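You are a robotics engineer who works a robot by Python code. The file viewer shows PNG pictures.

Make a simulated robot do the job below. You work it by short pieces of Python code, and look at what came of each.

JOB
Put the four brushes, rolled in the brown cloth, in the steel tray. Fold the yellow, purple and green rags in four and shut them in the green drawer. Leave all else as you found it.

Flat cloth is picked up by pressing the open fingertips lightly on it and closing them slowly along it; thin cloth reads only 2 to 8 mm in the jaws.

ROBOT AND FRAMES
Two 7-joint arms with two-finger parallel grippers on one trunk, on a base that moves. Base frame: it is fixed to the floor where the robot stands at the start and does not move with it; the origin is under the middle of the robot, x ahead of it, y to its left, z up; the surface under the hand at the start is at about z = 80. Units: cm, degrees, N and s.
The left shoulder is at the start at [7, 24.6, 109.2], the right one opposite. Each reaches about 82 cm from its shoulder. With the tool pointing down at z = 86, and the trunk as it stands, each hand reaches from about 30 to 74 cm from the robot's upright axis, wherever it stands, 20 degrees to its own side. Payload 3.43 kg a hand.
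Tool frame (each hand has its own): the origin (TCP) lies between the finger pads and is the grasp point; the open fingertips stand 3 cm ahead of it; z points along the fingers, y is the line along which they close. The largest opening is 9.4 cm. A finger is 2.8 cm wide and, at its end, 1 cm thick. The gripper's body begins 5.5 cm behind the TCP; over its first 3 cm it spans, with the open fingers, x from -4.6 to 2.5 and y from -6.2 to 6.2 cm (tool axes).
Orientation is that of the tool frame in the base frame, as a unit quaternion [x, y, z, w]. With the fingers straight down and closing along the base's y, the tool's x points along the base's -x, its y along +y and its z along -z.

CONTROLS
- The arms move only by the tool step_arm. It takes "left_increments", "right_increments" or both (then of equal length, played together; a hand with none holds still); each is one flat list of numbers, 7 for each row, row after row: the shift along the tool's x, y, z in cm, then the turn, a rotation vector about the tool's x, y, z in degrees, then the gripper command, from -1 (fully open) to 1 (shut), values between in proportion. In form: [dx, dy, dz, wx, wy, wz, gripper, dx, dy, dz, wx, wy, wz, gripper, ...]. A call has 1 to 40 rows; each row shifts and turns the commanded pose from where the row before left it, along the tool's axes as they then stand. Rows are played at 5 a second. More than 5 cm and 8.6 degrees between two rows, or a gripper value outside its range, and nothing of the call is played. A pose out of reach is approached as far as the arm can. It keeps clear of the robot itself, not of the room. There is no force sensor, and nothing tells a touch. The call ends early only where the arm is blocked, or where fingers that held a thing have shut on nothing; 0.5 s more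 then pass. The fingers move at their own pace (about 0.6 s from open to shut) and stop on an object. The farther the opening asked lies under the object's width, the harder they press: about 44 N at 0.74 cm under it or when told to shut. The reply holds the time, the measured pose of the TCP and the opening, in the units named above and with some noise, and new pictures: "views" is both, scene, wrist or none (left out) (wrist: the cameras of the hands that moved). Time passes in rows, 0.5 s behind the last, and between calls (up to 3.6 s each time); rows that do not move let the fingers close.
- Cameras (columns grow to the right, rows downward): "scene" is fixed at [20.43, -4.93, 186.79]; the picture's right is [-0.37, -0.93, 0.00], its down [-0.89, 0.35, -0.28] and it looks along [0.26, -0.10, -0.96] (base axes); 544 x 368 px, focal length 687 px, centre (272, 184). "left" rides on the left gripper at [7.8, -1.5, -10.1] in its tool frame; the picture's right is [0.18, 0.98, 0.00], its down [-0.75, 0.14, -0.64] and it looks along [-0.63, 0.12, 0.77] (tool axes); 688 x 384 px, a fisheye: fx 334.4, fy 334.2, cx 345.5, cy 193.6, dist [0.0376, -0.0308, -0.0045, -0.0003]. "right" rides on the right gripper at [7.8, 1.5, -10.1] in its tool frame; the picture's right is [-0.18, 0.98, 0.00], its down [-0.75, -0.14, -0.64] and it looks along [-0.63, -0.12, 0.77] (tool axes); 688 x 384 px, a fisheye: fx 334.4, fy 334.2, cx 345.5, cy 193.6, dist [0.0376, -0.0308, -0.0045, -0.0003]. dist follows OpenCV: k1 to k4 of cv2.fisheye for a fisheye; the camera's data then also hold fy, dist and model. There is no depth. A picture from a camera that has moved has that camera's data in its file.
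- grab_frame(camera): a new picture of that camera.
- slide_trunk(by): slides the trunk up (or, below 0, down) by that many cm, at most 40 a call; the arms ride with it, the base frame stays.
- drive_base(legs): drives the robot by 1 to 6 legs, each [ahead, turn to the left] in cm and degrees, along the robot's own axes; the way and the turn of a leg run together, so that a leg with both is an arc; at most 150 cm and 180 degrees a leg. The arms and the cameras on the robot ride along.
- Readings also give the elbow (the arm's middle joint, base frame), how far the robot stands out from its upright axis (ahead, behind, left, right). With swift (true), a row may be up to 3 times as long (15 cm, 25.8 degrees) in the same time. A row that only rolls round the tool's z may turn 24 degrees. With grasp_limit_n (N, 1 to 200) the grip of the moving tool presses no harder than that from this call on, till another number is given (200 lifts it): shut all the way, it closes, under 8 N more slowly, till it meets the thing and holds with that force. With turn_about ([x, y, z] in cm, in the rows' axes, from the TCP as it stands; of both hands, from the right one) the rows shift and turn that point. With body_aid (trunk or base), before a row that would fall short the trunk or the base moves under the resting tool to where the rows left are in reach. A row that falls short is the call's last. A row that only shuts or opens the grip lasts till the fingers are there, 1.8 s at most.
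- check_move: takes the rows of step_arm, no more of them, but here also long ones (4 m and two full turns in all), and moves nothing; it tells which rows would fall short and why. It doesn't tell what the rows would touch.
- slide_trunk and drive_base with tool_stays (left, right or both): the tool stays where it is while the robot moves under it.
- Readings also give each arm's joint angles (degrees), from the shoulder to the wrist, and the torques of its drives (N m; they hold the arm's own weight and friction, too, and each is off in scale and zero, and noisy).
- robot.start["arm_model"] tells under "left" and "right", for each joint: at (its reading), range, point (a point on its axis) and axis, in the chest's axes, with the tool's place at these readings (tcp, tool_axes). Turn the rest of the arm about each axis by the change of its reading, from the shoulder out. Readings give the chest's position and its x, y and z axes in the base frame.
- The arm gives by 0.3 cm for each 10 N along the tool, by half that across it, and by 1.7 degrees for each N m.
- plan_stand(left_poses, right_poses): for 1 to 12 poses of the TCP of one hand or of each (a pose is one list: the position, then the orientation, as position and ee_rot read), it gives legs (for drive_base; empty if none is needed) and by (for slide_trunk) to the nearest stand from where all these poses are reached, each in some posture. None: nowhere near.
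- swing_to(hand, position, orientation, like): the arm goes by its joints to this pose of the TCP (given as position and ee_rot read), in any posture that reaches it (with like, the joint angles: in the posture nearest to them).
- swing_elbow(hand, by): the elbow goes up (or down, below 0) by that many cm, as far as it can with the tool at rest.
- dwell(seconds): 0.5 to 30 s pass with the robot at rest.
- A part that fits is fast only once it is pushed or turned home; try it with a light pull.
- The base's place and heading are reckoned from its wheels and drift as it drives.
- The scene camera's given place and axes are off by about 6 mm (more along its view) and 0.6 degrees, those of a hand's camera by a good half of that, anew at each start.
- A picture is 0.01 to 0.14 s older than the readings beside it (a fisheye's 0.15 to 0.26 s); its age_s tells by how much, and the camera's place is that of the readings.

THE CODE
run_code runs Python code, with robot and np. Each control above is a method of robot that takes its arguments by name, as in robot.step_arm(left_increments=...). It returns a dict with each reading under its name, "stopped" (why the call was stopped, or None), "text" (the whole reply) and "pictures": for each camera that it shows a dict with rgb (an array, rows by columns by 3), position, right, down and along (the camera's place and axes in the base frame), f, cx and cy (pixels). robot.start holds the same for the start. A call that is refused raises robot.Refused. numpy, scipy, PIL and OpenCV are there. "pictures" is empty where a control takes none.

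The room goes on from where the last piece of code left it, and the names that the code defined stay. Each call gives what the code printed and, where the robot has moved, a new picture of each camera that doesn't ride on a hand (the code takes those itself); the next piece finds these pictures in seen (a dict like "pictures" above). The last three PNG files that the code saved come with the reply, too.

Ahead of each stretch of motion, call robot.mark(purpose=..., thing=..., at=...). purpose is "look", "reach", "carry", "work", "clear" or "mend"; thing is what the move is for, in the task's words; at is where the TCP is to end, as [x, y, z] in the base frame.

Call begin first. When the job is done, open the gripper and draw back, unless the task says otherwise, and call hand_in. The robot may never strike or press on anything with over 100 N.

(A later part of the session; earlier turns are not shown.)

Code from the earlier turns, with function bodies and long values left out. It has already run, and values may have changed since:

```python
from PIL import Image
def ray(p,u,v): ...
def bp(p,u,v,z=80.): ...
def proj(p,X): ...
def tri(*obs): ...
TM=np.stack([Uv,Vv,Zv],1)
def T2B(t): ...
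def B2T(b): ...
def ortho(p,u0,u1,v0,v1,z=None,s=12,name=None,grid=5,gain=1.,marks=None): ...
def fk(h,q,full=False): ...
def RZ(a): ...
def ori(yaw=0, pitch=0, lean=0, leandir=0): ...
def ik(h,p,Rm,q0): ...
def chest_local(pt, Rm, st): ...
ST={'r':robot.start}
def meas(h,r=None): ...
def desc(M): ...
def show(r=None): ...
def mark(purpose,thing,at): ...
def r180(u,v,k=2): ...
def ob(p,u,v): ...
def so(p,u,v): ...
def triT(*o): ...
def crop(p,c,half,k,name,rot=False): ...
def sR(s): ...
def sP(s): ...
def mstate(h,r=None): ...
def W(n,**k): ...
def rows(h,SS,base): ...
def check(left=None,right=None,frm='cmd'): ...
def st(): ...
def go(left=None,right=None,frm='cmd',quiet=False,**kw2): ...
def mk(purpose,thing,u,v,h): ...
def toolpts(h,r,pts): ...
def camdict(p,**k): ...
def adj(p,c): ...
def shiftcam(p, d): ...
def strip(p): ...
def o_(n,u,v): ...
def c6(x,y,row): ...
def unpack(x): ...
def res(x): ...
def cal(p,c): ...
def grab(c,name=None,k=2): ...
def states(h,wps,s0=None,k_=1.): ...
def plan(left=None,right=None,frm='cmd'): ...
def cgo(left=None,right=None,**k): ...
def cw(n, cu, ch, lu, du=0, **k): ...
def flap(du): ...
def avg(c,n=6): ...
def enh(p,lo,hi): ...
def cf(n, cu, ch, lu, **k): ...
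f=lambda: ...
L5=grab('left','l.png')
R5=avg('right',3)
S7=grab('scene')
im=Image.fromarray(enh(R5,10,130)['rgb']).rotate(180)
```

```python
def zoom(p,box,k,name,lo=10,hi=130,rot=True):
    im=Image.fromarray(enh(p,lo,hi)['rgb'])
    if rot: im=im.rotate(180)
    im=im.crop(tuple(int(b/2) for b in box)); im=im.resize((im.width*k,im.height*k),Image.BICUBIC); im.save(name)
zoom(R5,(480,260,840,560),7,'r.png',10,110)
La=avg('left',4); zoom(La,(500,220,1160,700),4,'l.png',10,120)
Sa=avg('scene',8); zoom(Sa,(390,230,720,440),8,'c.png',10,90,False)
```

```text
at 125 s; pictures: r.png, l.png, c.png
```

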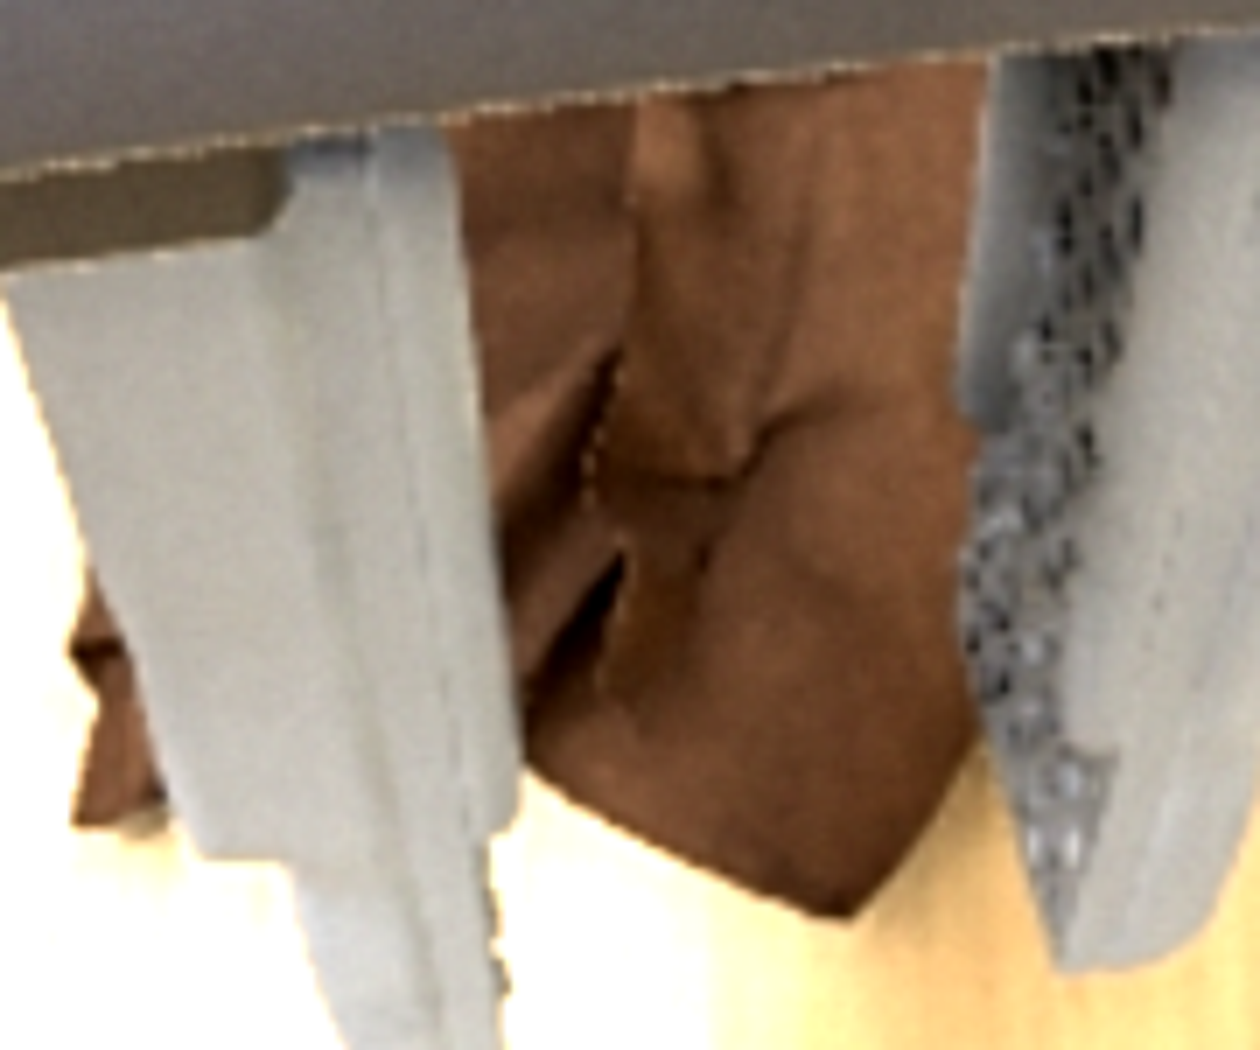

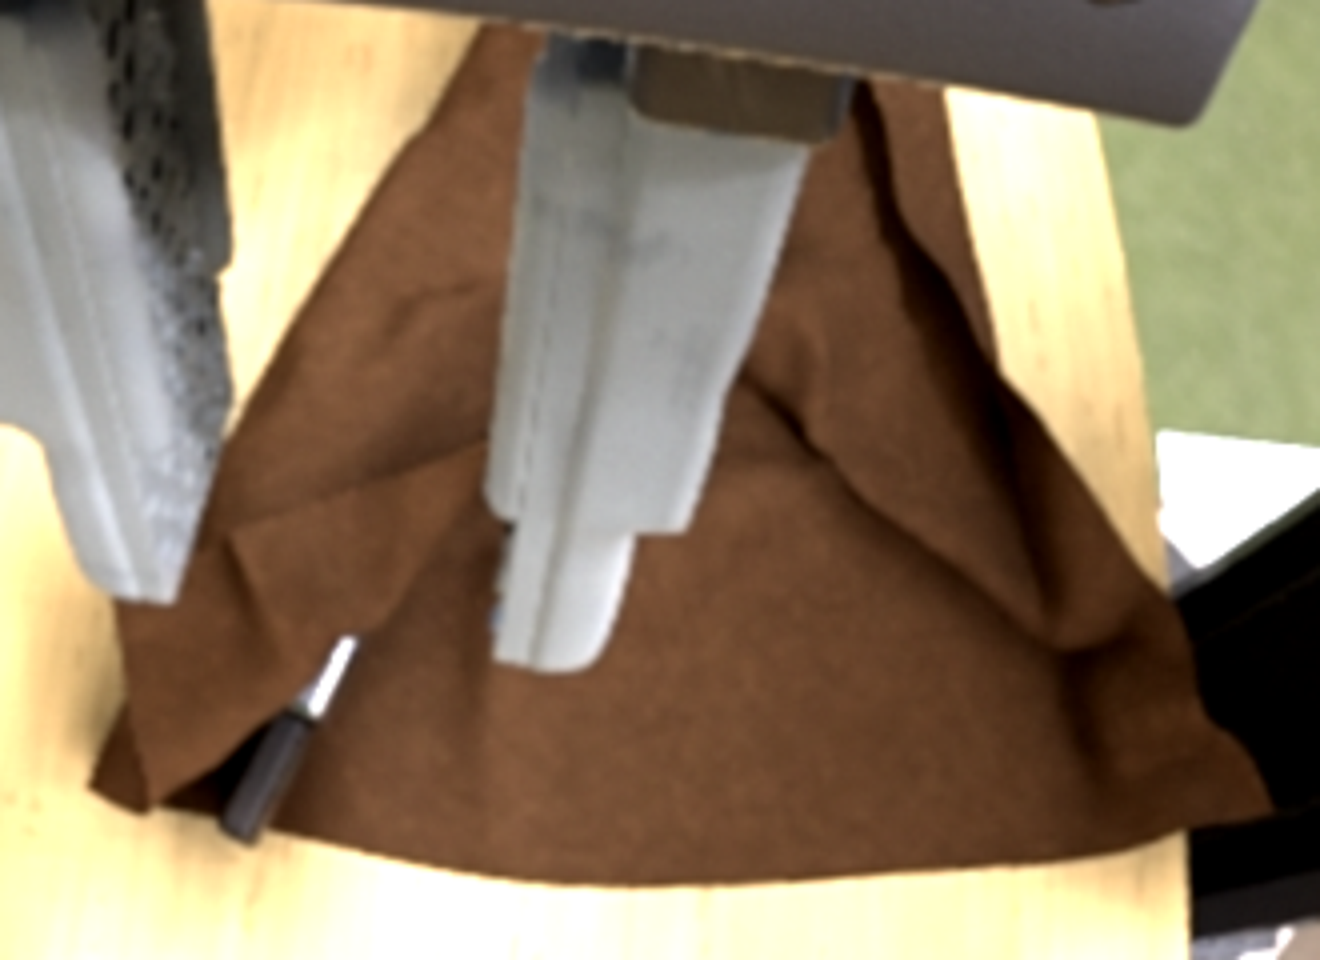

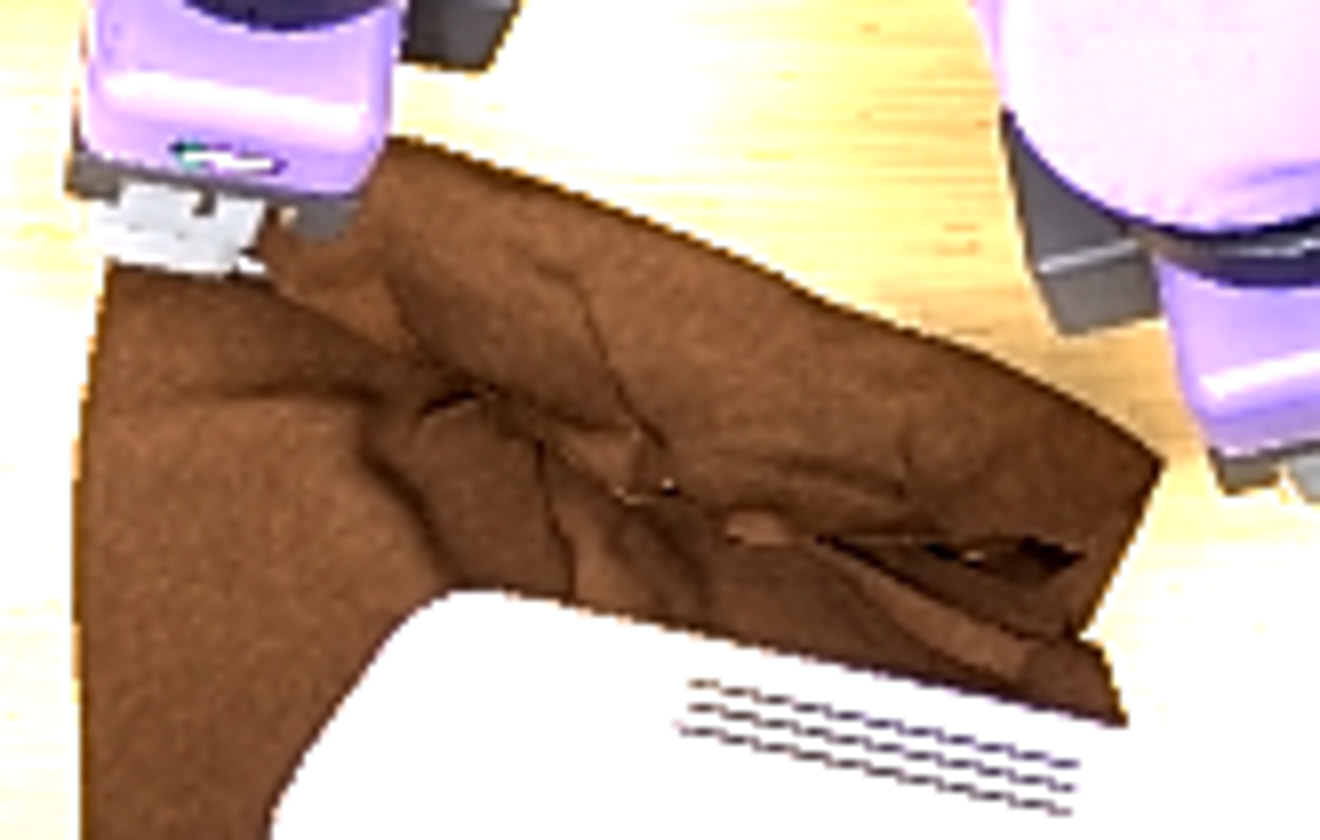

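```python
print(triT(ob(R5,651.4,457),so(Sa,660,368.7)),triT(ob(R5,658.6,417),so(Sa,633.7,368.7)),triT(ob(R5,648.6,394),so(Sa,622,366)))
print('fold corner',triT(ob(R5,722,522),so(Sa,680,346)))
print('V',triT(ob(R5,663,288),so(Sa,557,352)))
ortho(enh(R5,10,110),44,60,-10,6,z=82,s=60,grid=1,name='r.png')
ortho(enh(La,10,120),50,66,2,18,z=82,s=60,grid=1,name='l.png')
ortho(enh(Sa,10,90),46,64,-8,16,z=82,s=50,grid=1,name='c.png')
```

```text
(array([51.67, -4.74, 82.38]), [0.03, 0.03]) (array([51.89, -2.69, 81.54]), [0.03, 0.03]) (array([51.7 , -1.84, 82.18]), [0.22, 0.22])
fold corner (array([54.39, -6.58, 79.92]), [0.07, 0.07])
V (array([52.45,  3.29, 82.43]), [0.49, 0.49])
at 125 s; pictures: r.png, l.png, c.png
```

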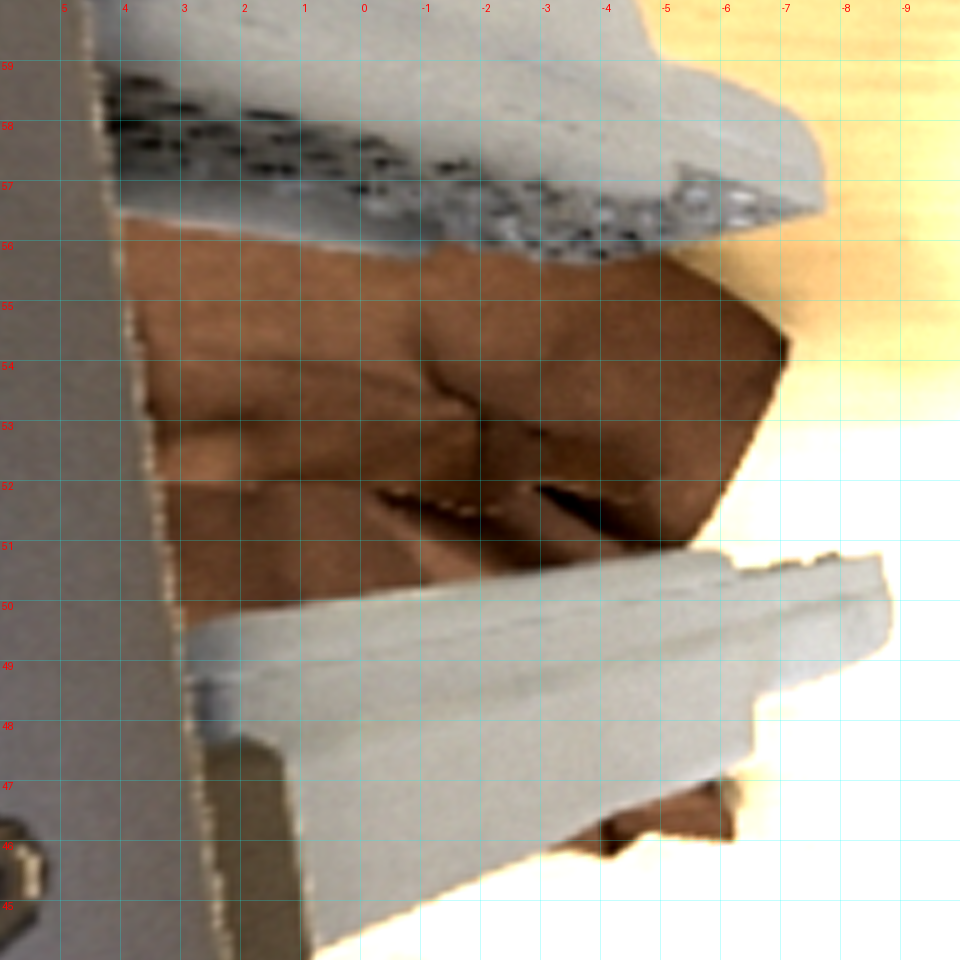

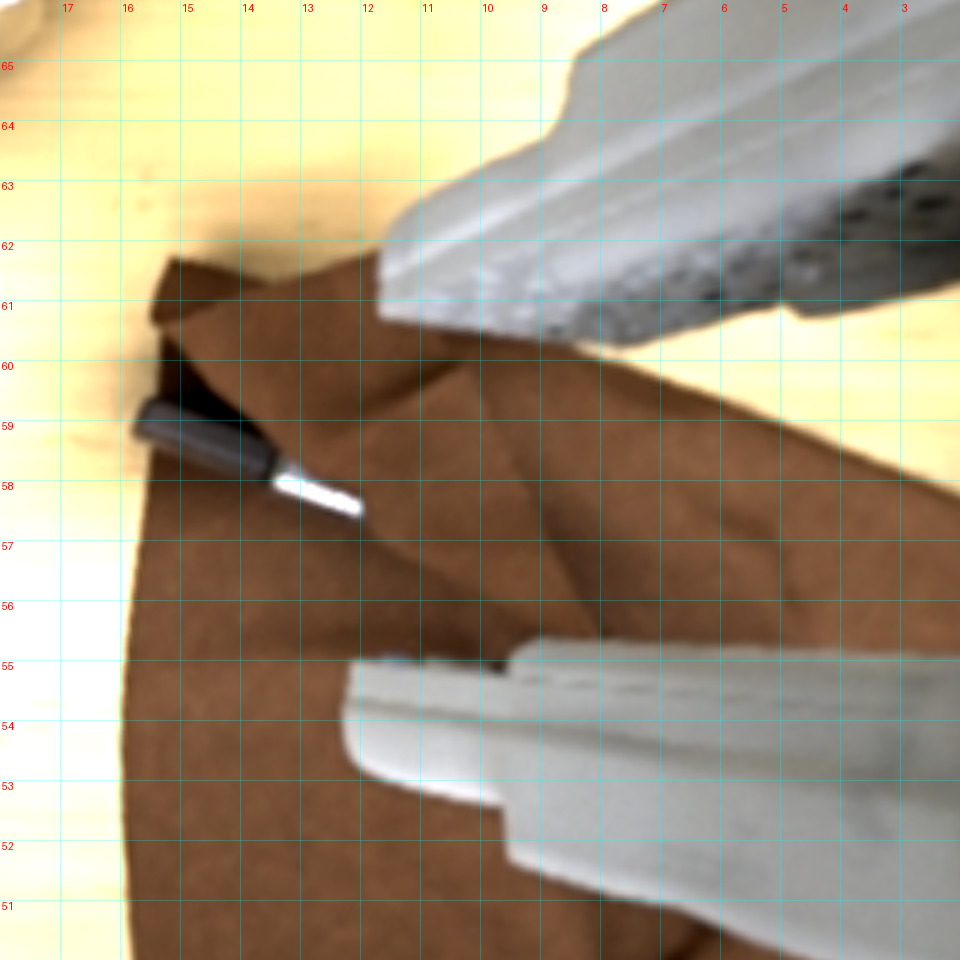

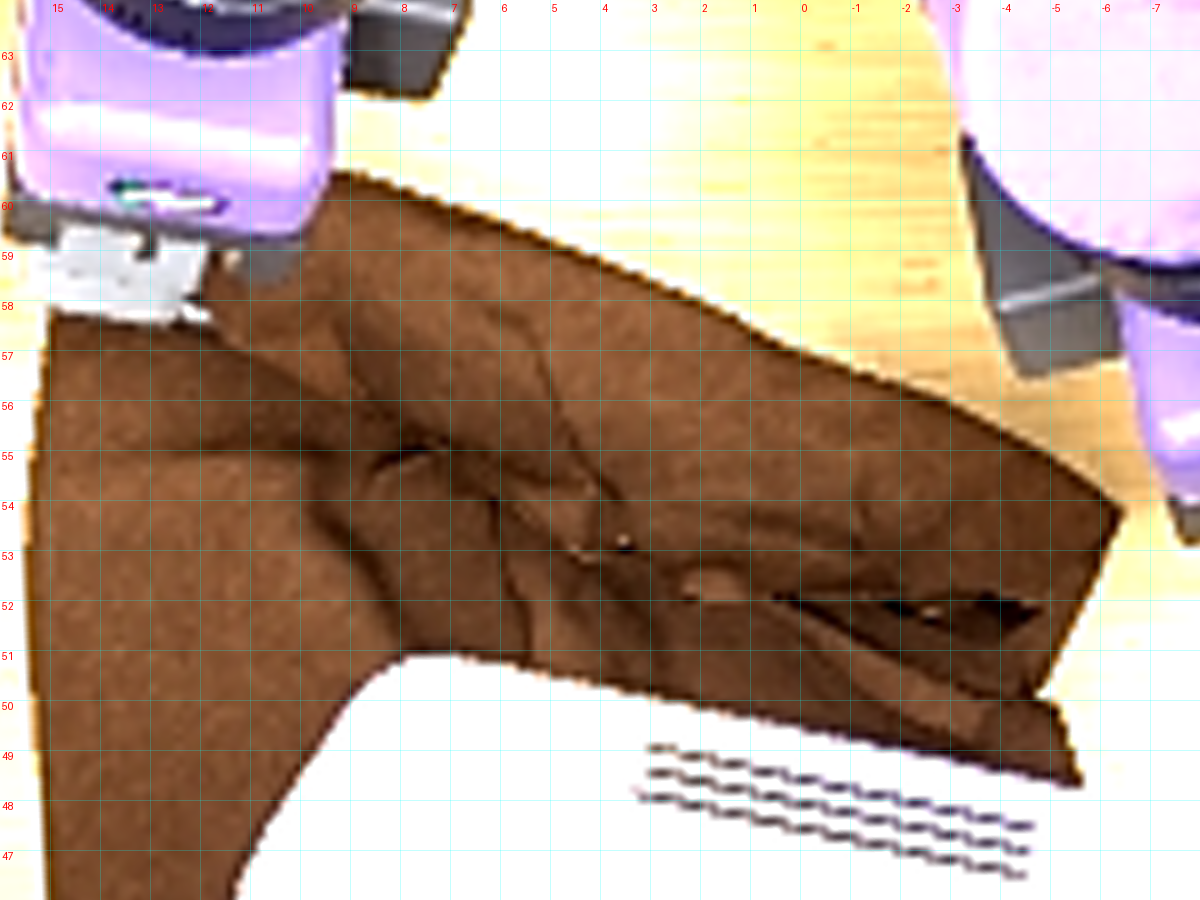

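```python
def camrel(h,p):
    pt,M=meas(h); Mb=TM@M; pb=T2B(pt)
    return dict(p=Mb.T@(p['position']-pb),r=Mb.T@p['right'],d=Mb.T@p['down'],a=Mb.T@p['along'])
CREL={'left':camrel('left',La),'right':camrel('right',R5)}
def camat(h,s):
    c=CREL[h]; Mb=TM@sR(s); pb=T2B(sP(s))
    return camdict(strip(La),position=pb+Mb@c['p'],right=Mb@c['r'],down=Mb@c['d'],along=Mb@c['a'])
c1=camat('left',np.array([52.89,17.44,1.99,273.8,-.16,-.04,1.3]))
u,v=proj(Sa,T2B([62.3,11.3,81]))
for px in[(440,250),(470,240),(418,322)]: print(px,triT(ob(c1,*px),(Sa,u,v)))
print('fold corner',triT(ob(c1,391,352),ob(La,547,614)),'hem base',triT(ob(c1,418,322),ob(La,574,620)),'bristle',triT(ob(c1,452,380),ob(La,613,630)))
```

```text
(440, 250) (array([62.06, 11.28, 81.88]), [0.1, 0.1])
(470, 240) (array([61.45, 11.08, 82.31]), [0.34, 0.34])
(418, 322) (array([63.52, 11.61, 78.63]), [0.31, 0.31])
fold corner (array([61.79, 15.13, 81.34]), [0.07, 0.07]) hem base (array([60.36, 15.3 , 82.98]), [0.08, 0.08]) bristle (array([59.48, 15.44, 81.21]), [0.18, 0.18])
at 125 s; pictures: none, as the robot has not moved
```

```python
mk('mend','brown cloth',60.6,14.6,1.7)
cgo([W(6,u=60.5,v=14.7,h=5,yaw=262,lv=0),W(4,h=1.7)],[W(6,u=51.6,v=-4.6,h=5,yaw=88,lv=0,w=2.6),W(4,h=1.3)],quiet=True)
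L5=grab('left','l0.png'); R5=grab('right','r0.png')
go([W(4,w=0),W(2)],[W(4,w=0),W(2)],grasp_limit_n=30)
L5=grab('left','l.png'); R5=grab('right','r.png')
```

```text
check: every row is in reach
left meas [ 60.61  14.69   1.78 262.51  -0.25   0.05   1.44] err [ 0.11 -0.01  0.08  0.51 -0.25  0.05] q [117.  33.  52. 115.  83.  72. 134.] tq [11.9  -0.43  7.4  -1.08 -0.26 -0.08 -0.1 ]
right meas [51.6  -4.69  1.35 88.11 -0.22 -0.12  0.  ] err [ 0.   -0.09  0.05  0.11 -0.22 -0.12] q [118.  31.  54. 130. -64. -70.  21.] tq [10.79 -0.83  4.8  -0.66 -0.02 -0.21 -0.03]
t 134.5 chest z 109.21 stopped None
at 136 s; pictures: scene, r0.png, l.png, r.png
```

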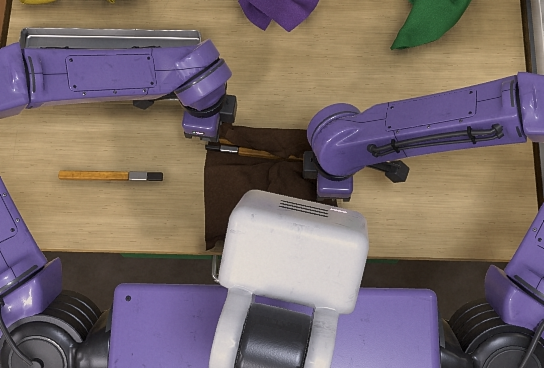

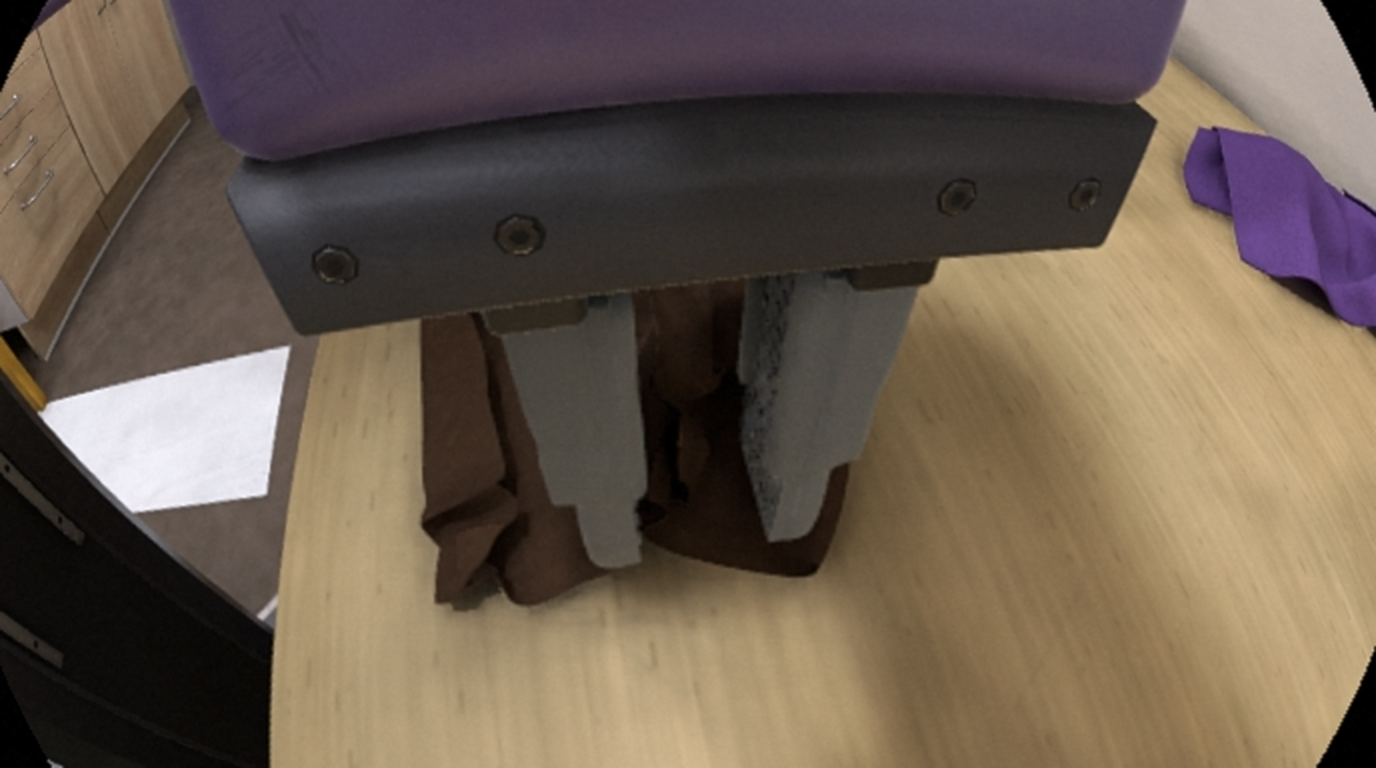

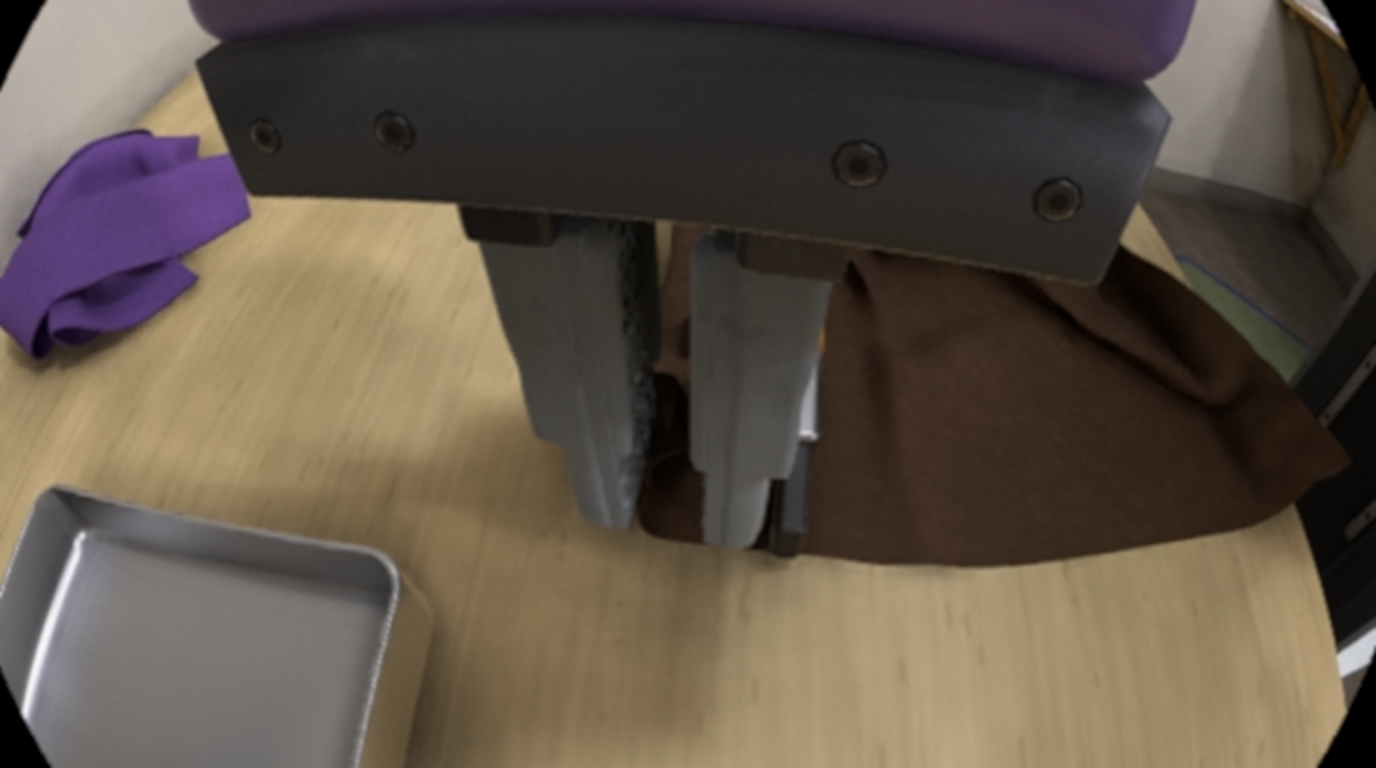

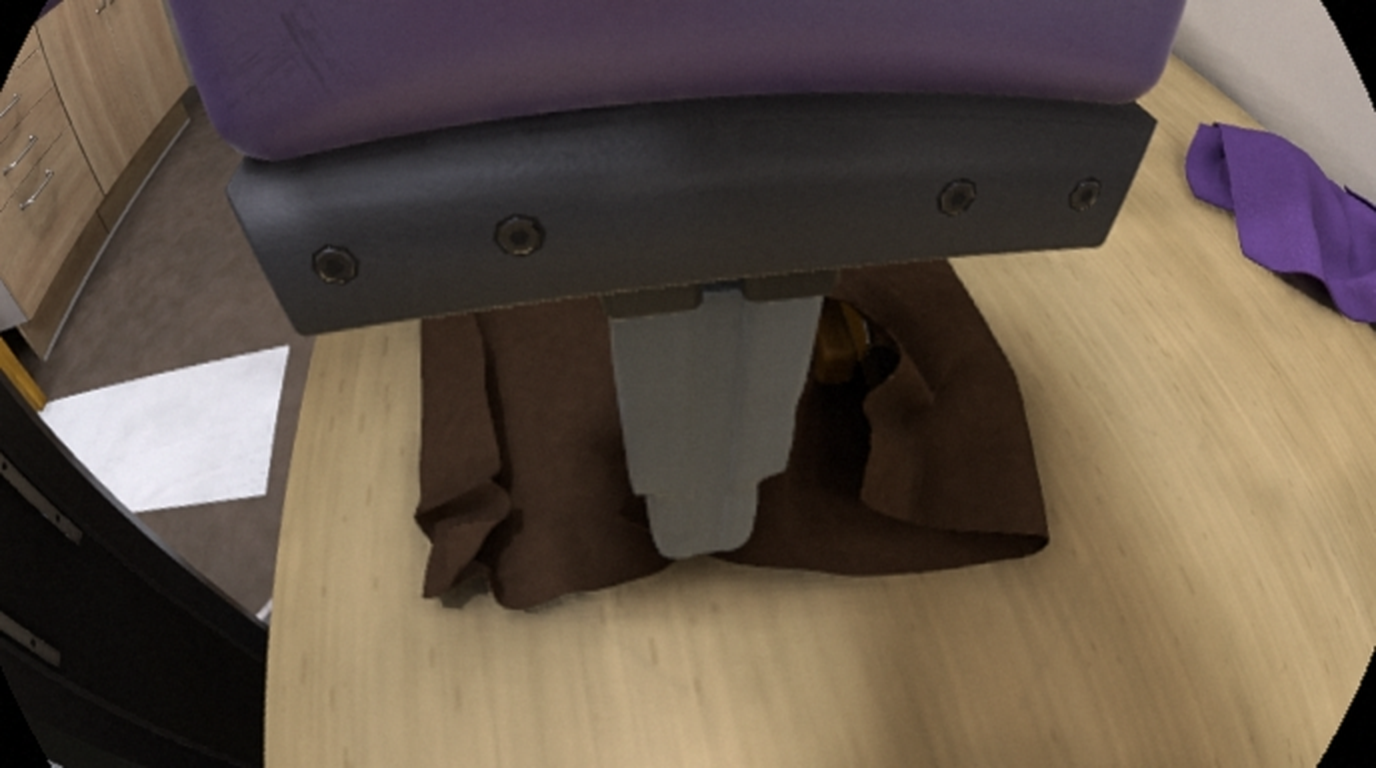

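```python
mk('mend','brown cloth',61,15,8)
go([W(2,w=2.8),W(5,h=8,v=15.5,lv=10)],[W(2,w=2.8),W(5,h=8,u=58,v=-8,lv=-10)])
La=avg('left',2); R5=avg('right',2); Sa=avg('scene',3)
zoom(La,(300,200,1300,768),2,'l.png',10,160); zoom(R5,(300,200,1300,768),2,'r.png',10,160)
ortho(enh(Sa,10,130),46,70,-14,20,z=81,s=36,grid=2,name='c.png')
```

```text
left meas [ 60.63  15.49   8.06 261.91  -0.12   9.8    2.84] err [ 0.13 -0.01  0.06 -0.09 -0.12 -0.2 ] q [126.  27.  54. 113.  86.  86. 128.] tq [12.24  0.51  6.87 -2.24 -0.17  0.14 -0.02]
right meas [57.97 -8.03  8.07 88.1   0.14 -9.71  2.8 ] err [-0.03 -0.03  0.07  0.1   0.14  0.29] q [126.  30.  56. 119. -45. -87.  13.] tq [12.25 -1.05  4.88 -2.34  0.01 -0.44 -0.05]
t 143.2 chest z 109.25 stopped None
at 143 s; pictures: scene, l.png, r.png, c.png
```

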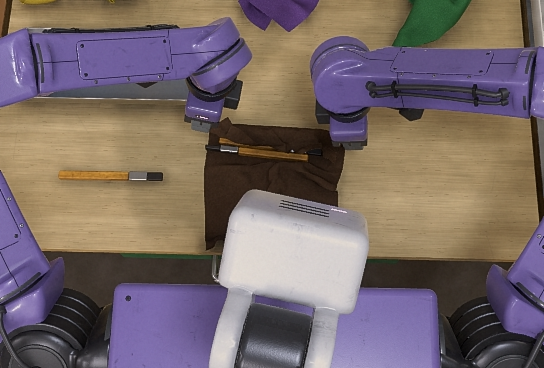

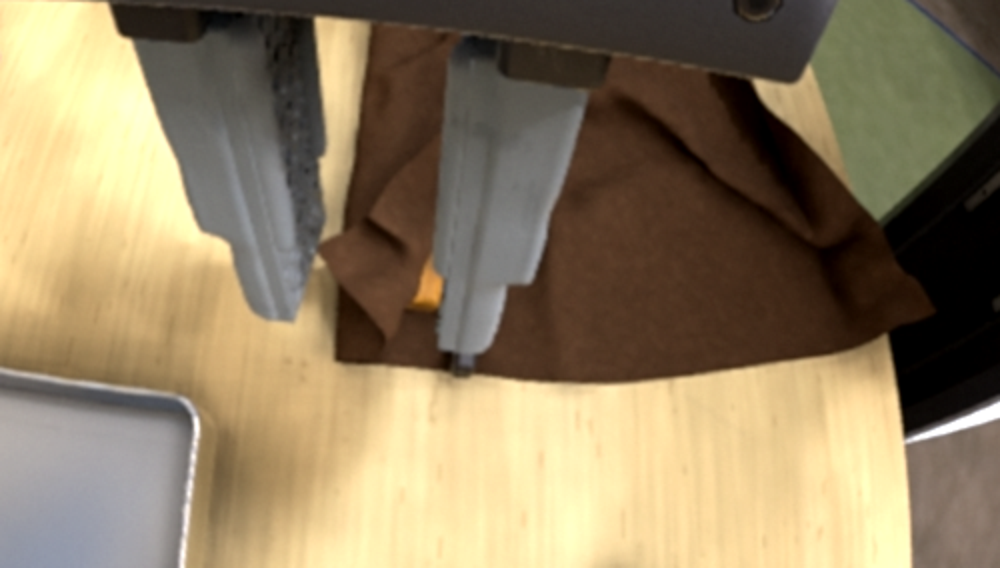

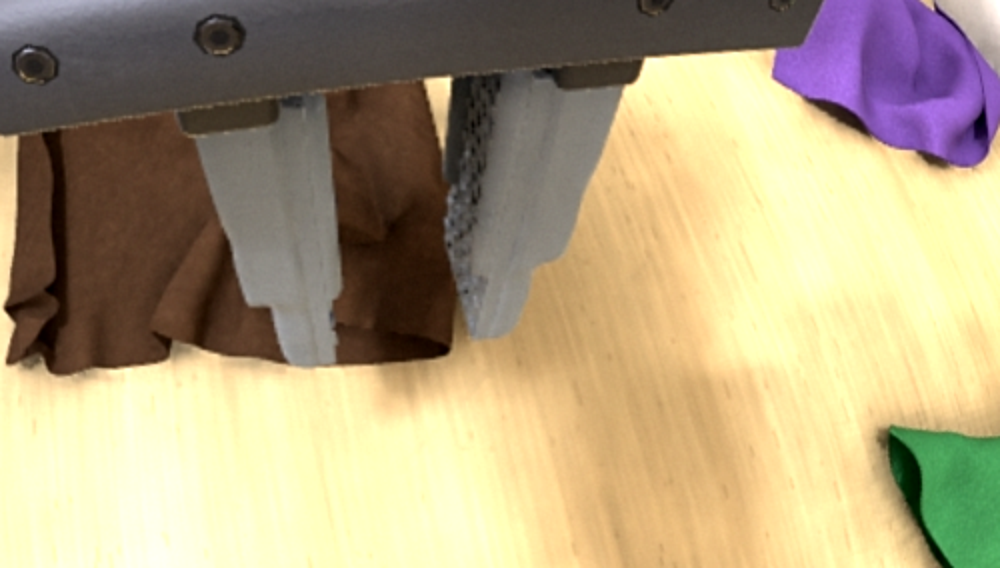

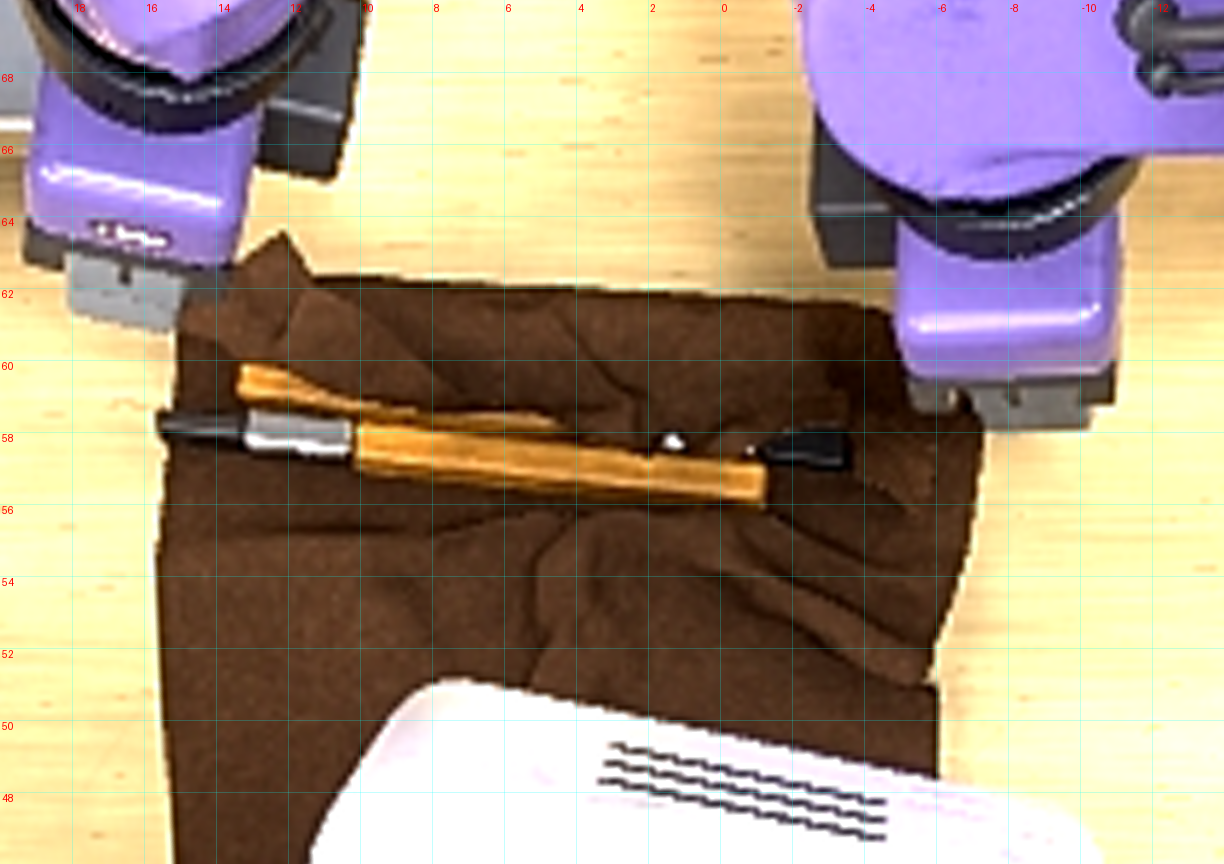

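```python
def sob(u,v,z=81): return (Sa,*proj(Sa,T2B([u,v,z])))
print('L corner',triT(ob(La,620,450),sob(63.55,12.15)))
print('L hem base',triT(ob(La,688,546),sob(60.6,15.0)))
print('handle end',triT(ob(La,726,497),sob(59.4,13.3)))
zoom(R5,(520,260,840,600),6,'r.png',10,120)
zoom(La,(560,260,880,600),6,'l.png',10,140)
zoom(Sa,(390,200,720,400),8,'c.png',10,100,False)
```

```text
L corner (array([62.83, 12.13, 82.27]), [0.21, 0.21])
L hem base (array([60.41, 15.01, 81.35]), [0.07, 0.07])
handle end (array([59.24, 13.31, 81.3 ]), [0.06, 0.06])
at 143 s; pictures: r.png, l.png, c.png
```

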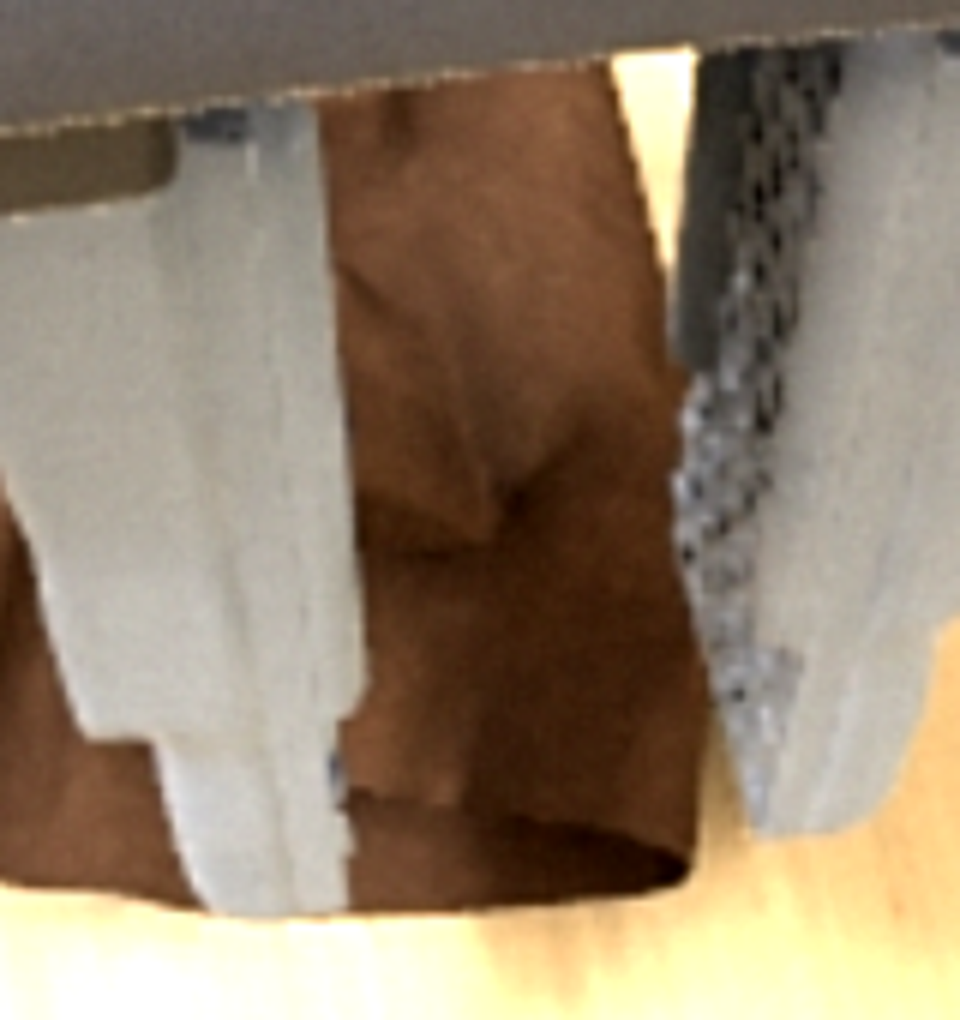

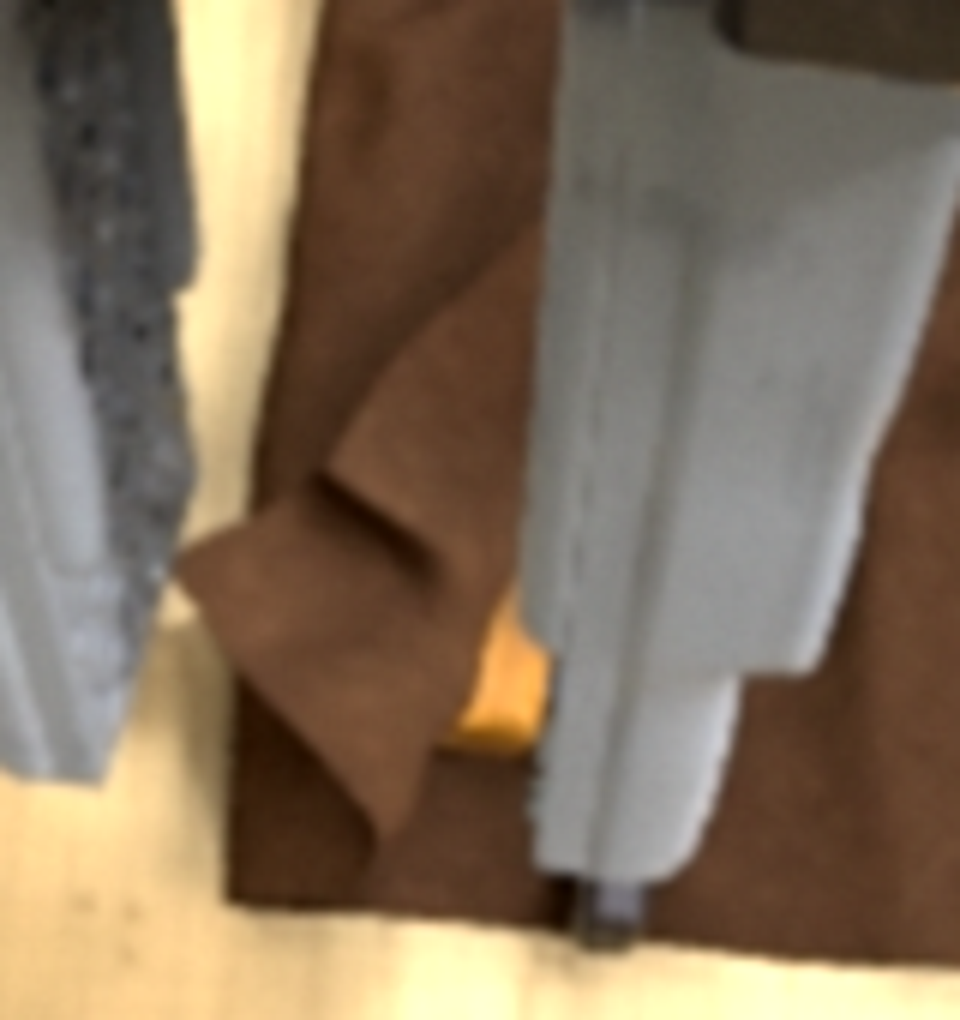

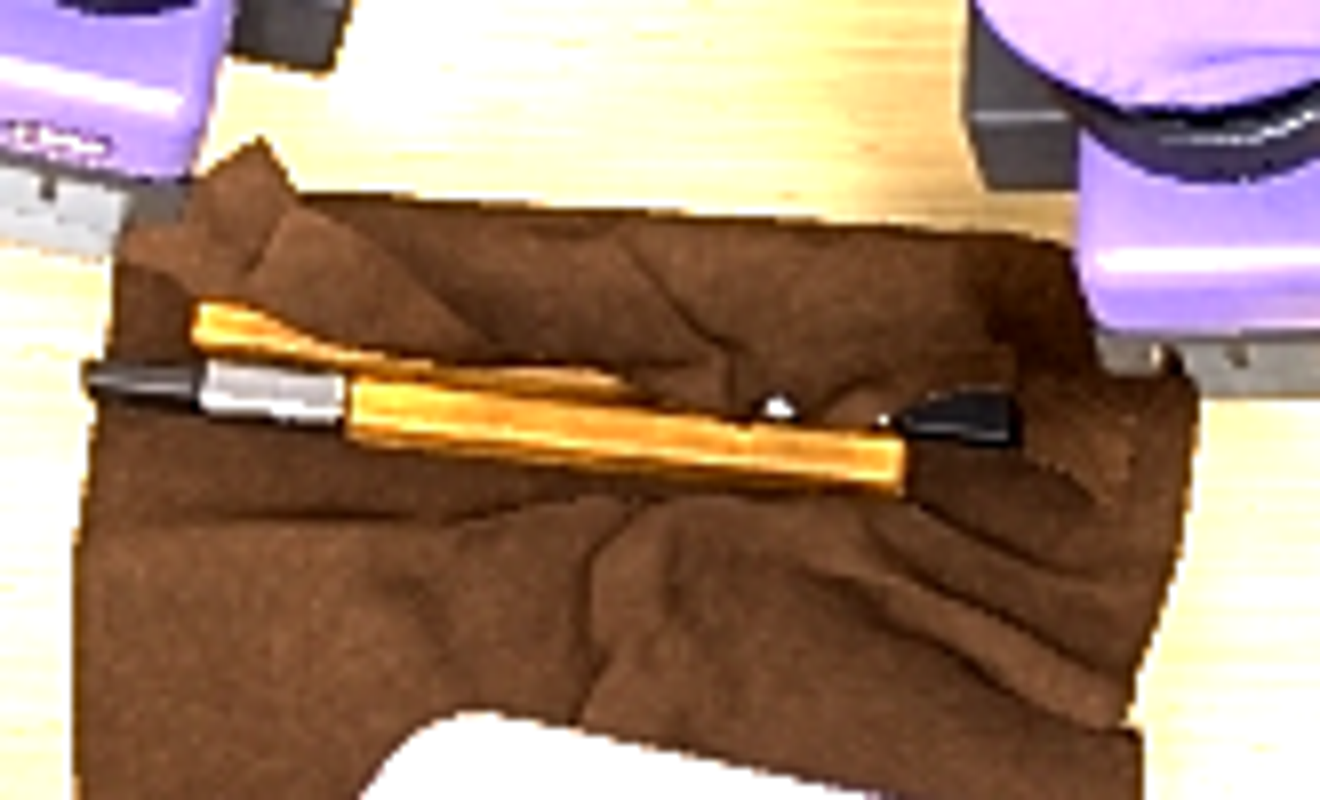

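```python
mk('mend','brown cloth',61.6,13.2,1.55)
cgo([W(4,u=61.5,v=13.2,h=4.2,yaw=265,lv=0,w=3.3),W(4,h=1.55)],[W(4,u=57.6,v=-6.2,h=4.2,yaw=86,lv=0,w=4.6),W(4,h=0.85)],quiet=True)
go([W(5,w=0),W(2)],[W(5,w=0),W(2)],grasp_limit_n=30)
L5=grab('left','l.png'); R5=grab('right','r.png')
```

```text
check: every row is in reach
left meas [ 61.61  13.16   1.64 265.02   0.12  -0.23   0.2 ] err [ 0.11 -0.04  0.09  0.02  0.12 -0.23] q [115.  30.  54. 112.  84.  72. 136.] tq [11.44  0.08  6.46 -1.23 -0.28 -0.15  0.  ]
right meas [57.51 -6.27  0.88 86.1   0.16  0.03  0.14] err [-0.09 -0.07  0.03  0.1   0.16  0.03] q [115.  33.  54. 120. -62. -73.  13.] tq [12.33 -0.5   5.52 -0.41 -0.05 -0.18 -0.01]
t 153.4 chest z 109.23 stopped None
at 153 s; pictures: scene, l.png, r.png
```

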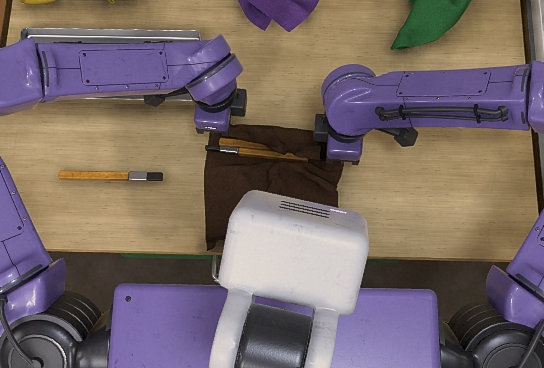

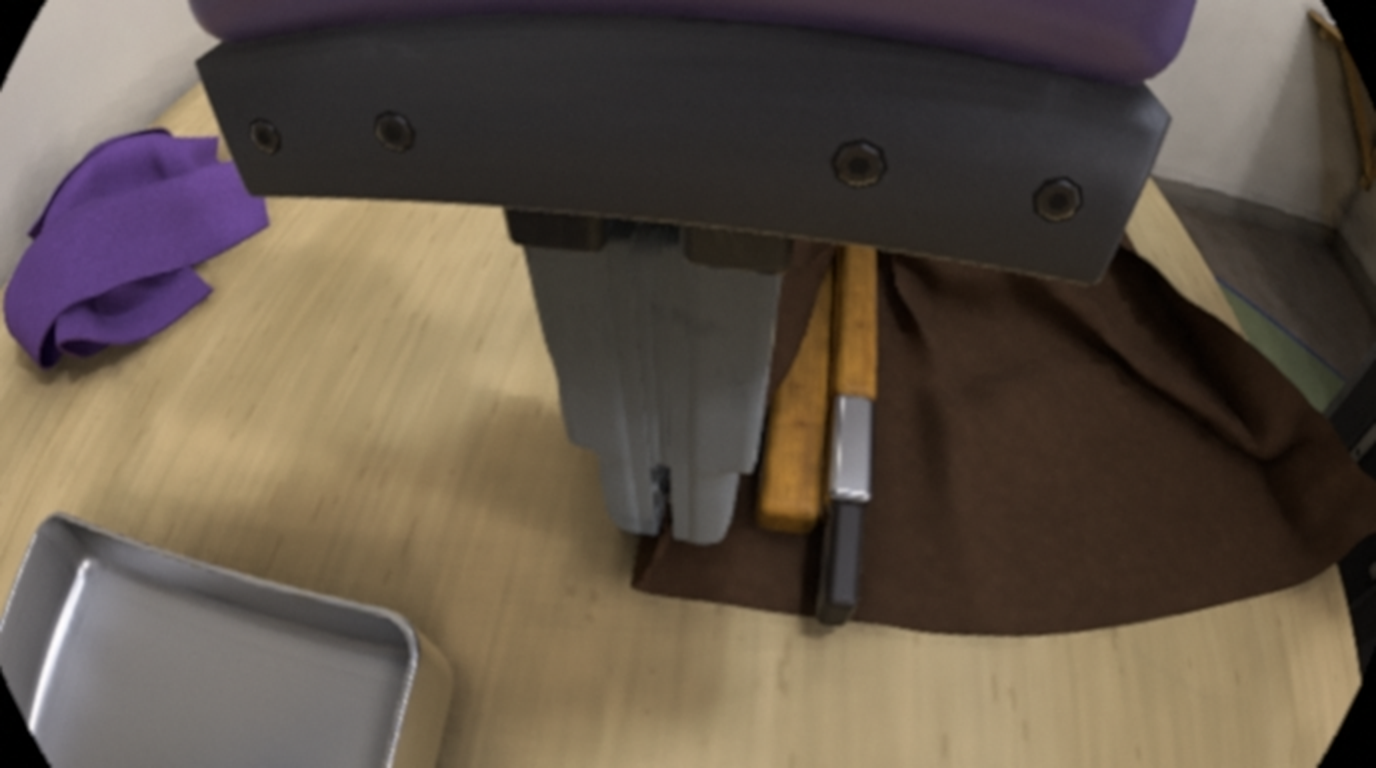

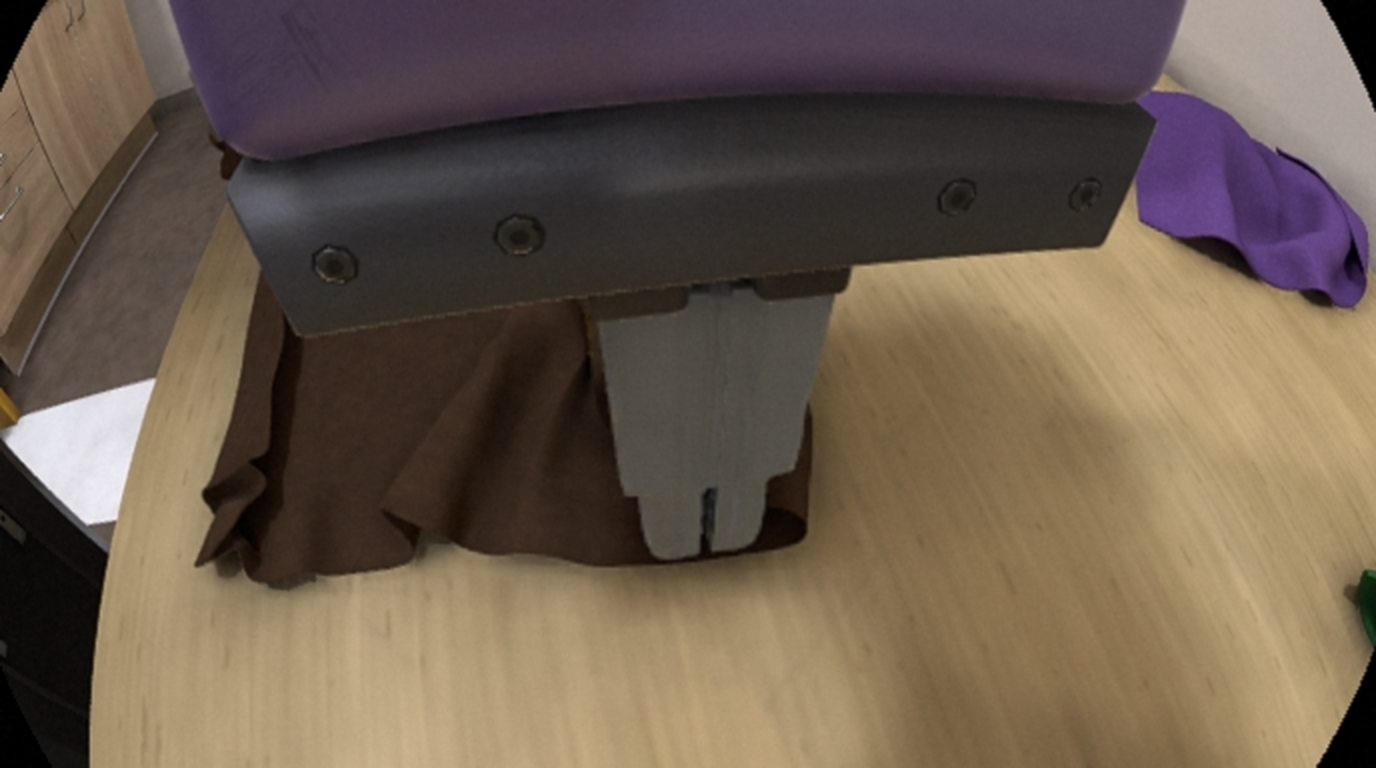

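```python
mk('mend','brown cloth',72,13.3,1)
cgo([W(4,u=63.0,v=13.4,h=3.2),W(4,u=66.2,h=2.6,yaw=268),W(6,u=71.5,h=1.0,yaw=270)],[W(4,u=61,v=-6.5,h=4.0),W(4,u=65.5,v=-6.9,h=3.0,yaw=88),W(6,u=72,h=1.0,yaw=90)])
L5=grab('left','l.png'); R5=grab('right','r.png'); Sa=avg('scene',2)
ortho(enh(Sa,10,130),46,76,-14,20,z=81,s=34,grid=2,name='c.png')
```

```text
check: every row is in reach
left meas [ 71.59  13.39   1.05 269.92  -0.06  -0.1    0.2 ] err [ 0.09 -0.01  0.05 -0.08 -0.06 -0.1 ] q [108.  22.  55.  87.  89.  76. 124.] tq [14.14  0.24  7.18 -1.68 -0.31 -0.16 -0.01]
right meas [71.92 -6.96  1.09 89.76  0.    0.    0.14] err [-0.08 -0.06  0.09 -0.24  0.    0.  ] q [106.  25.  59.  87. -51. -80. -12.] tq [15.35 -1.26  5.93 -1.89 -0.14 -0.14 -0.05]
t 156.7 chest z 109.26 stopped None
at 157 s; pictures: scene, l.png, r.png, c.png
```

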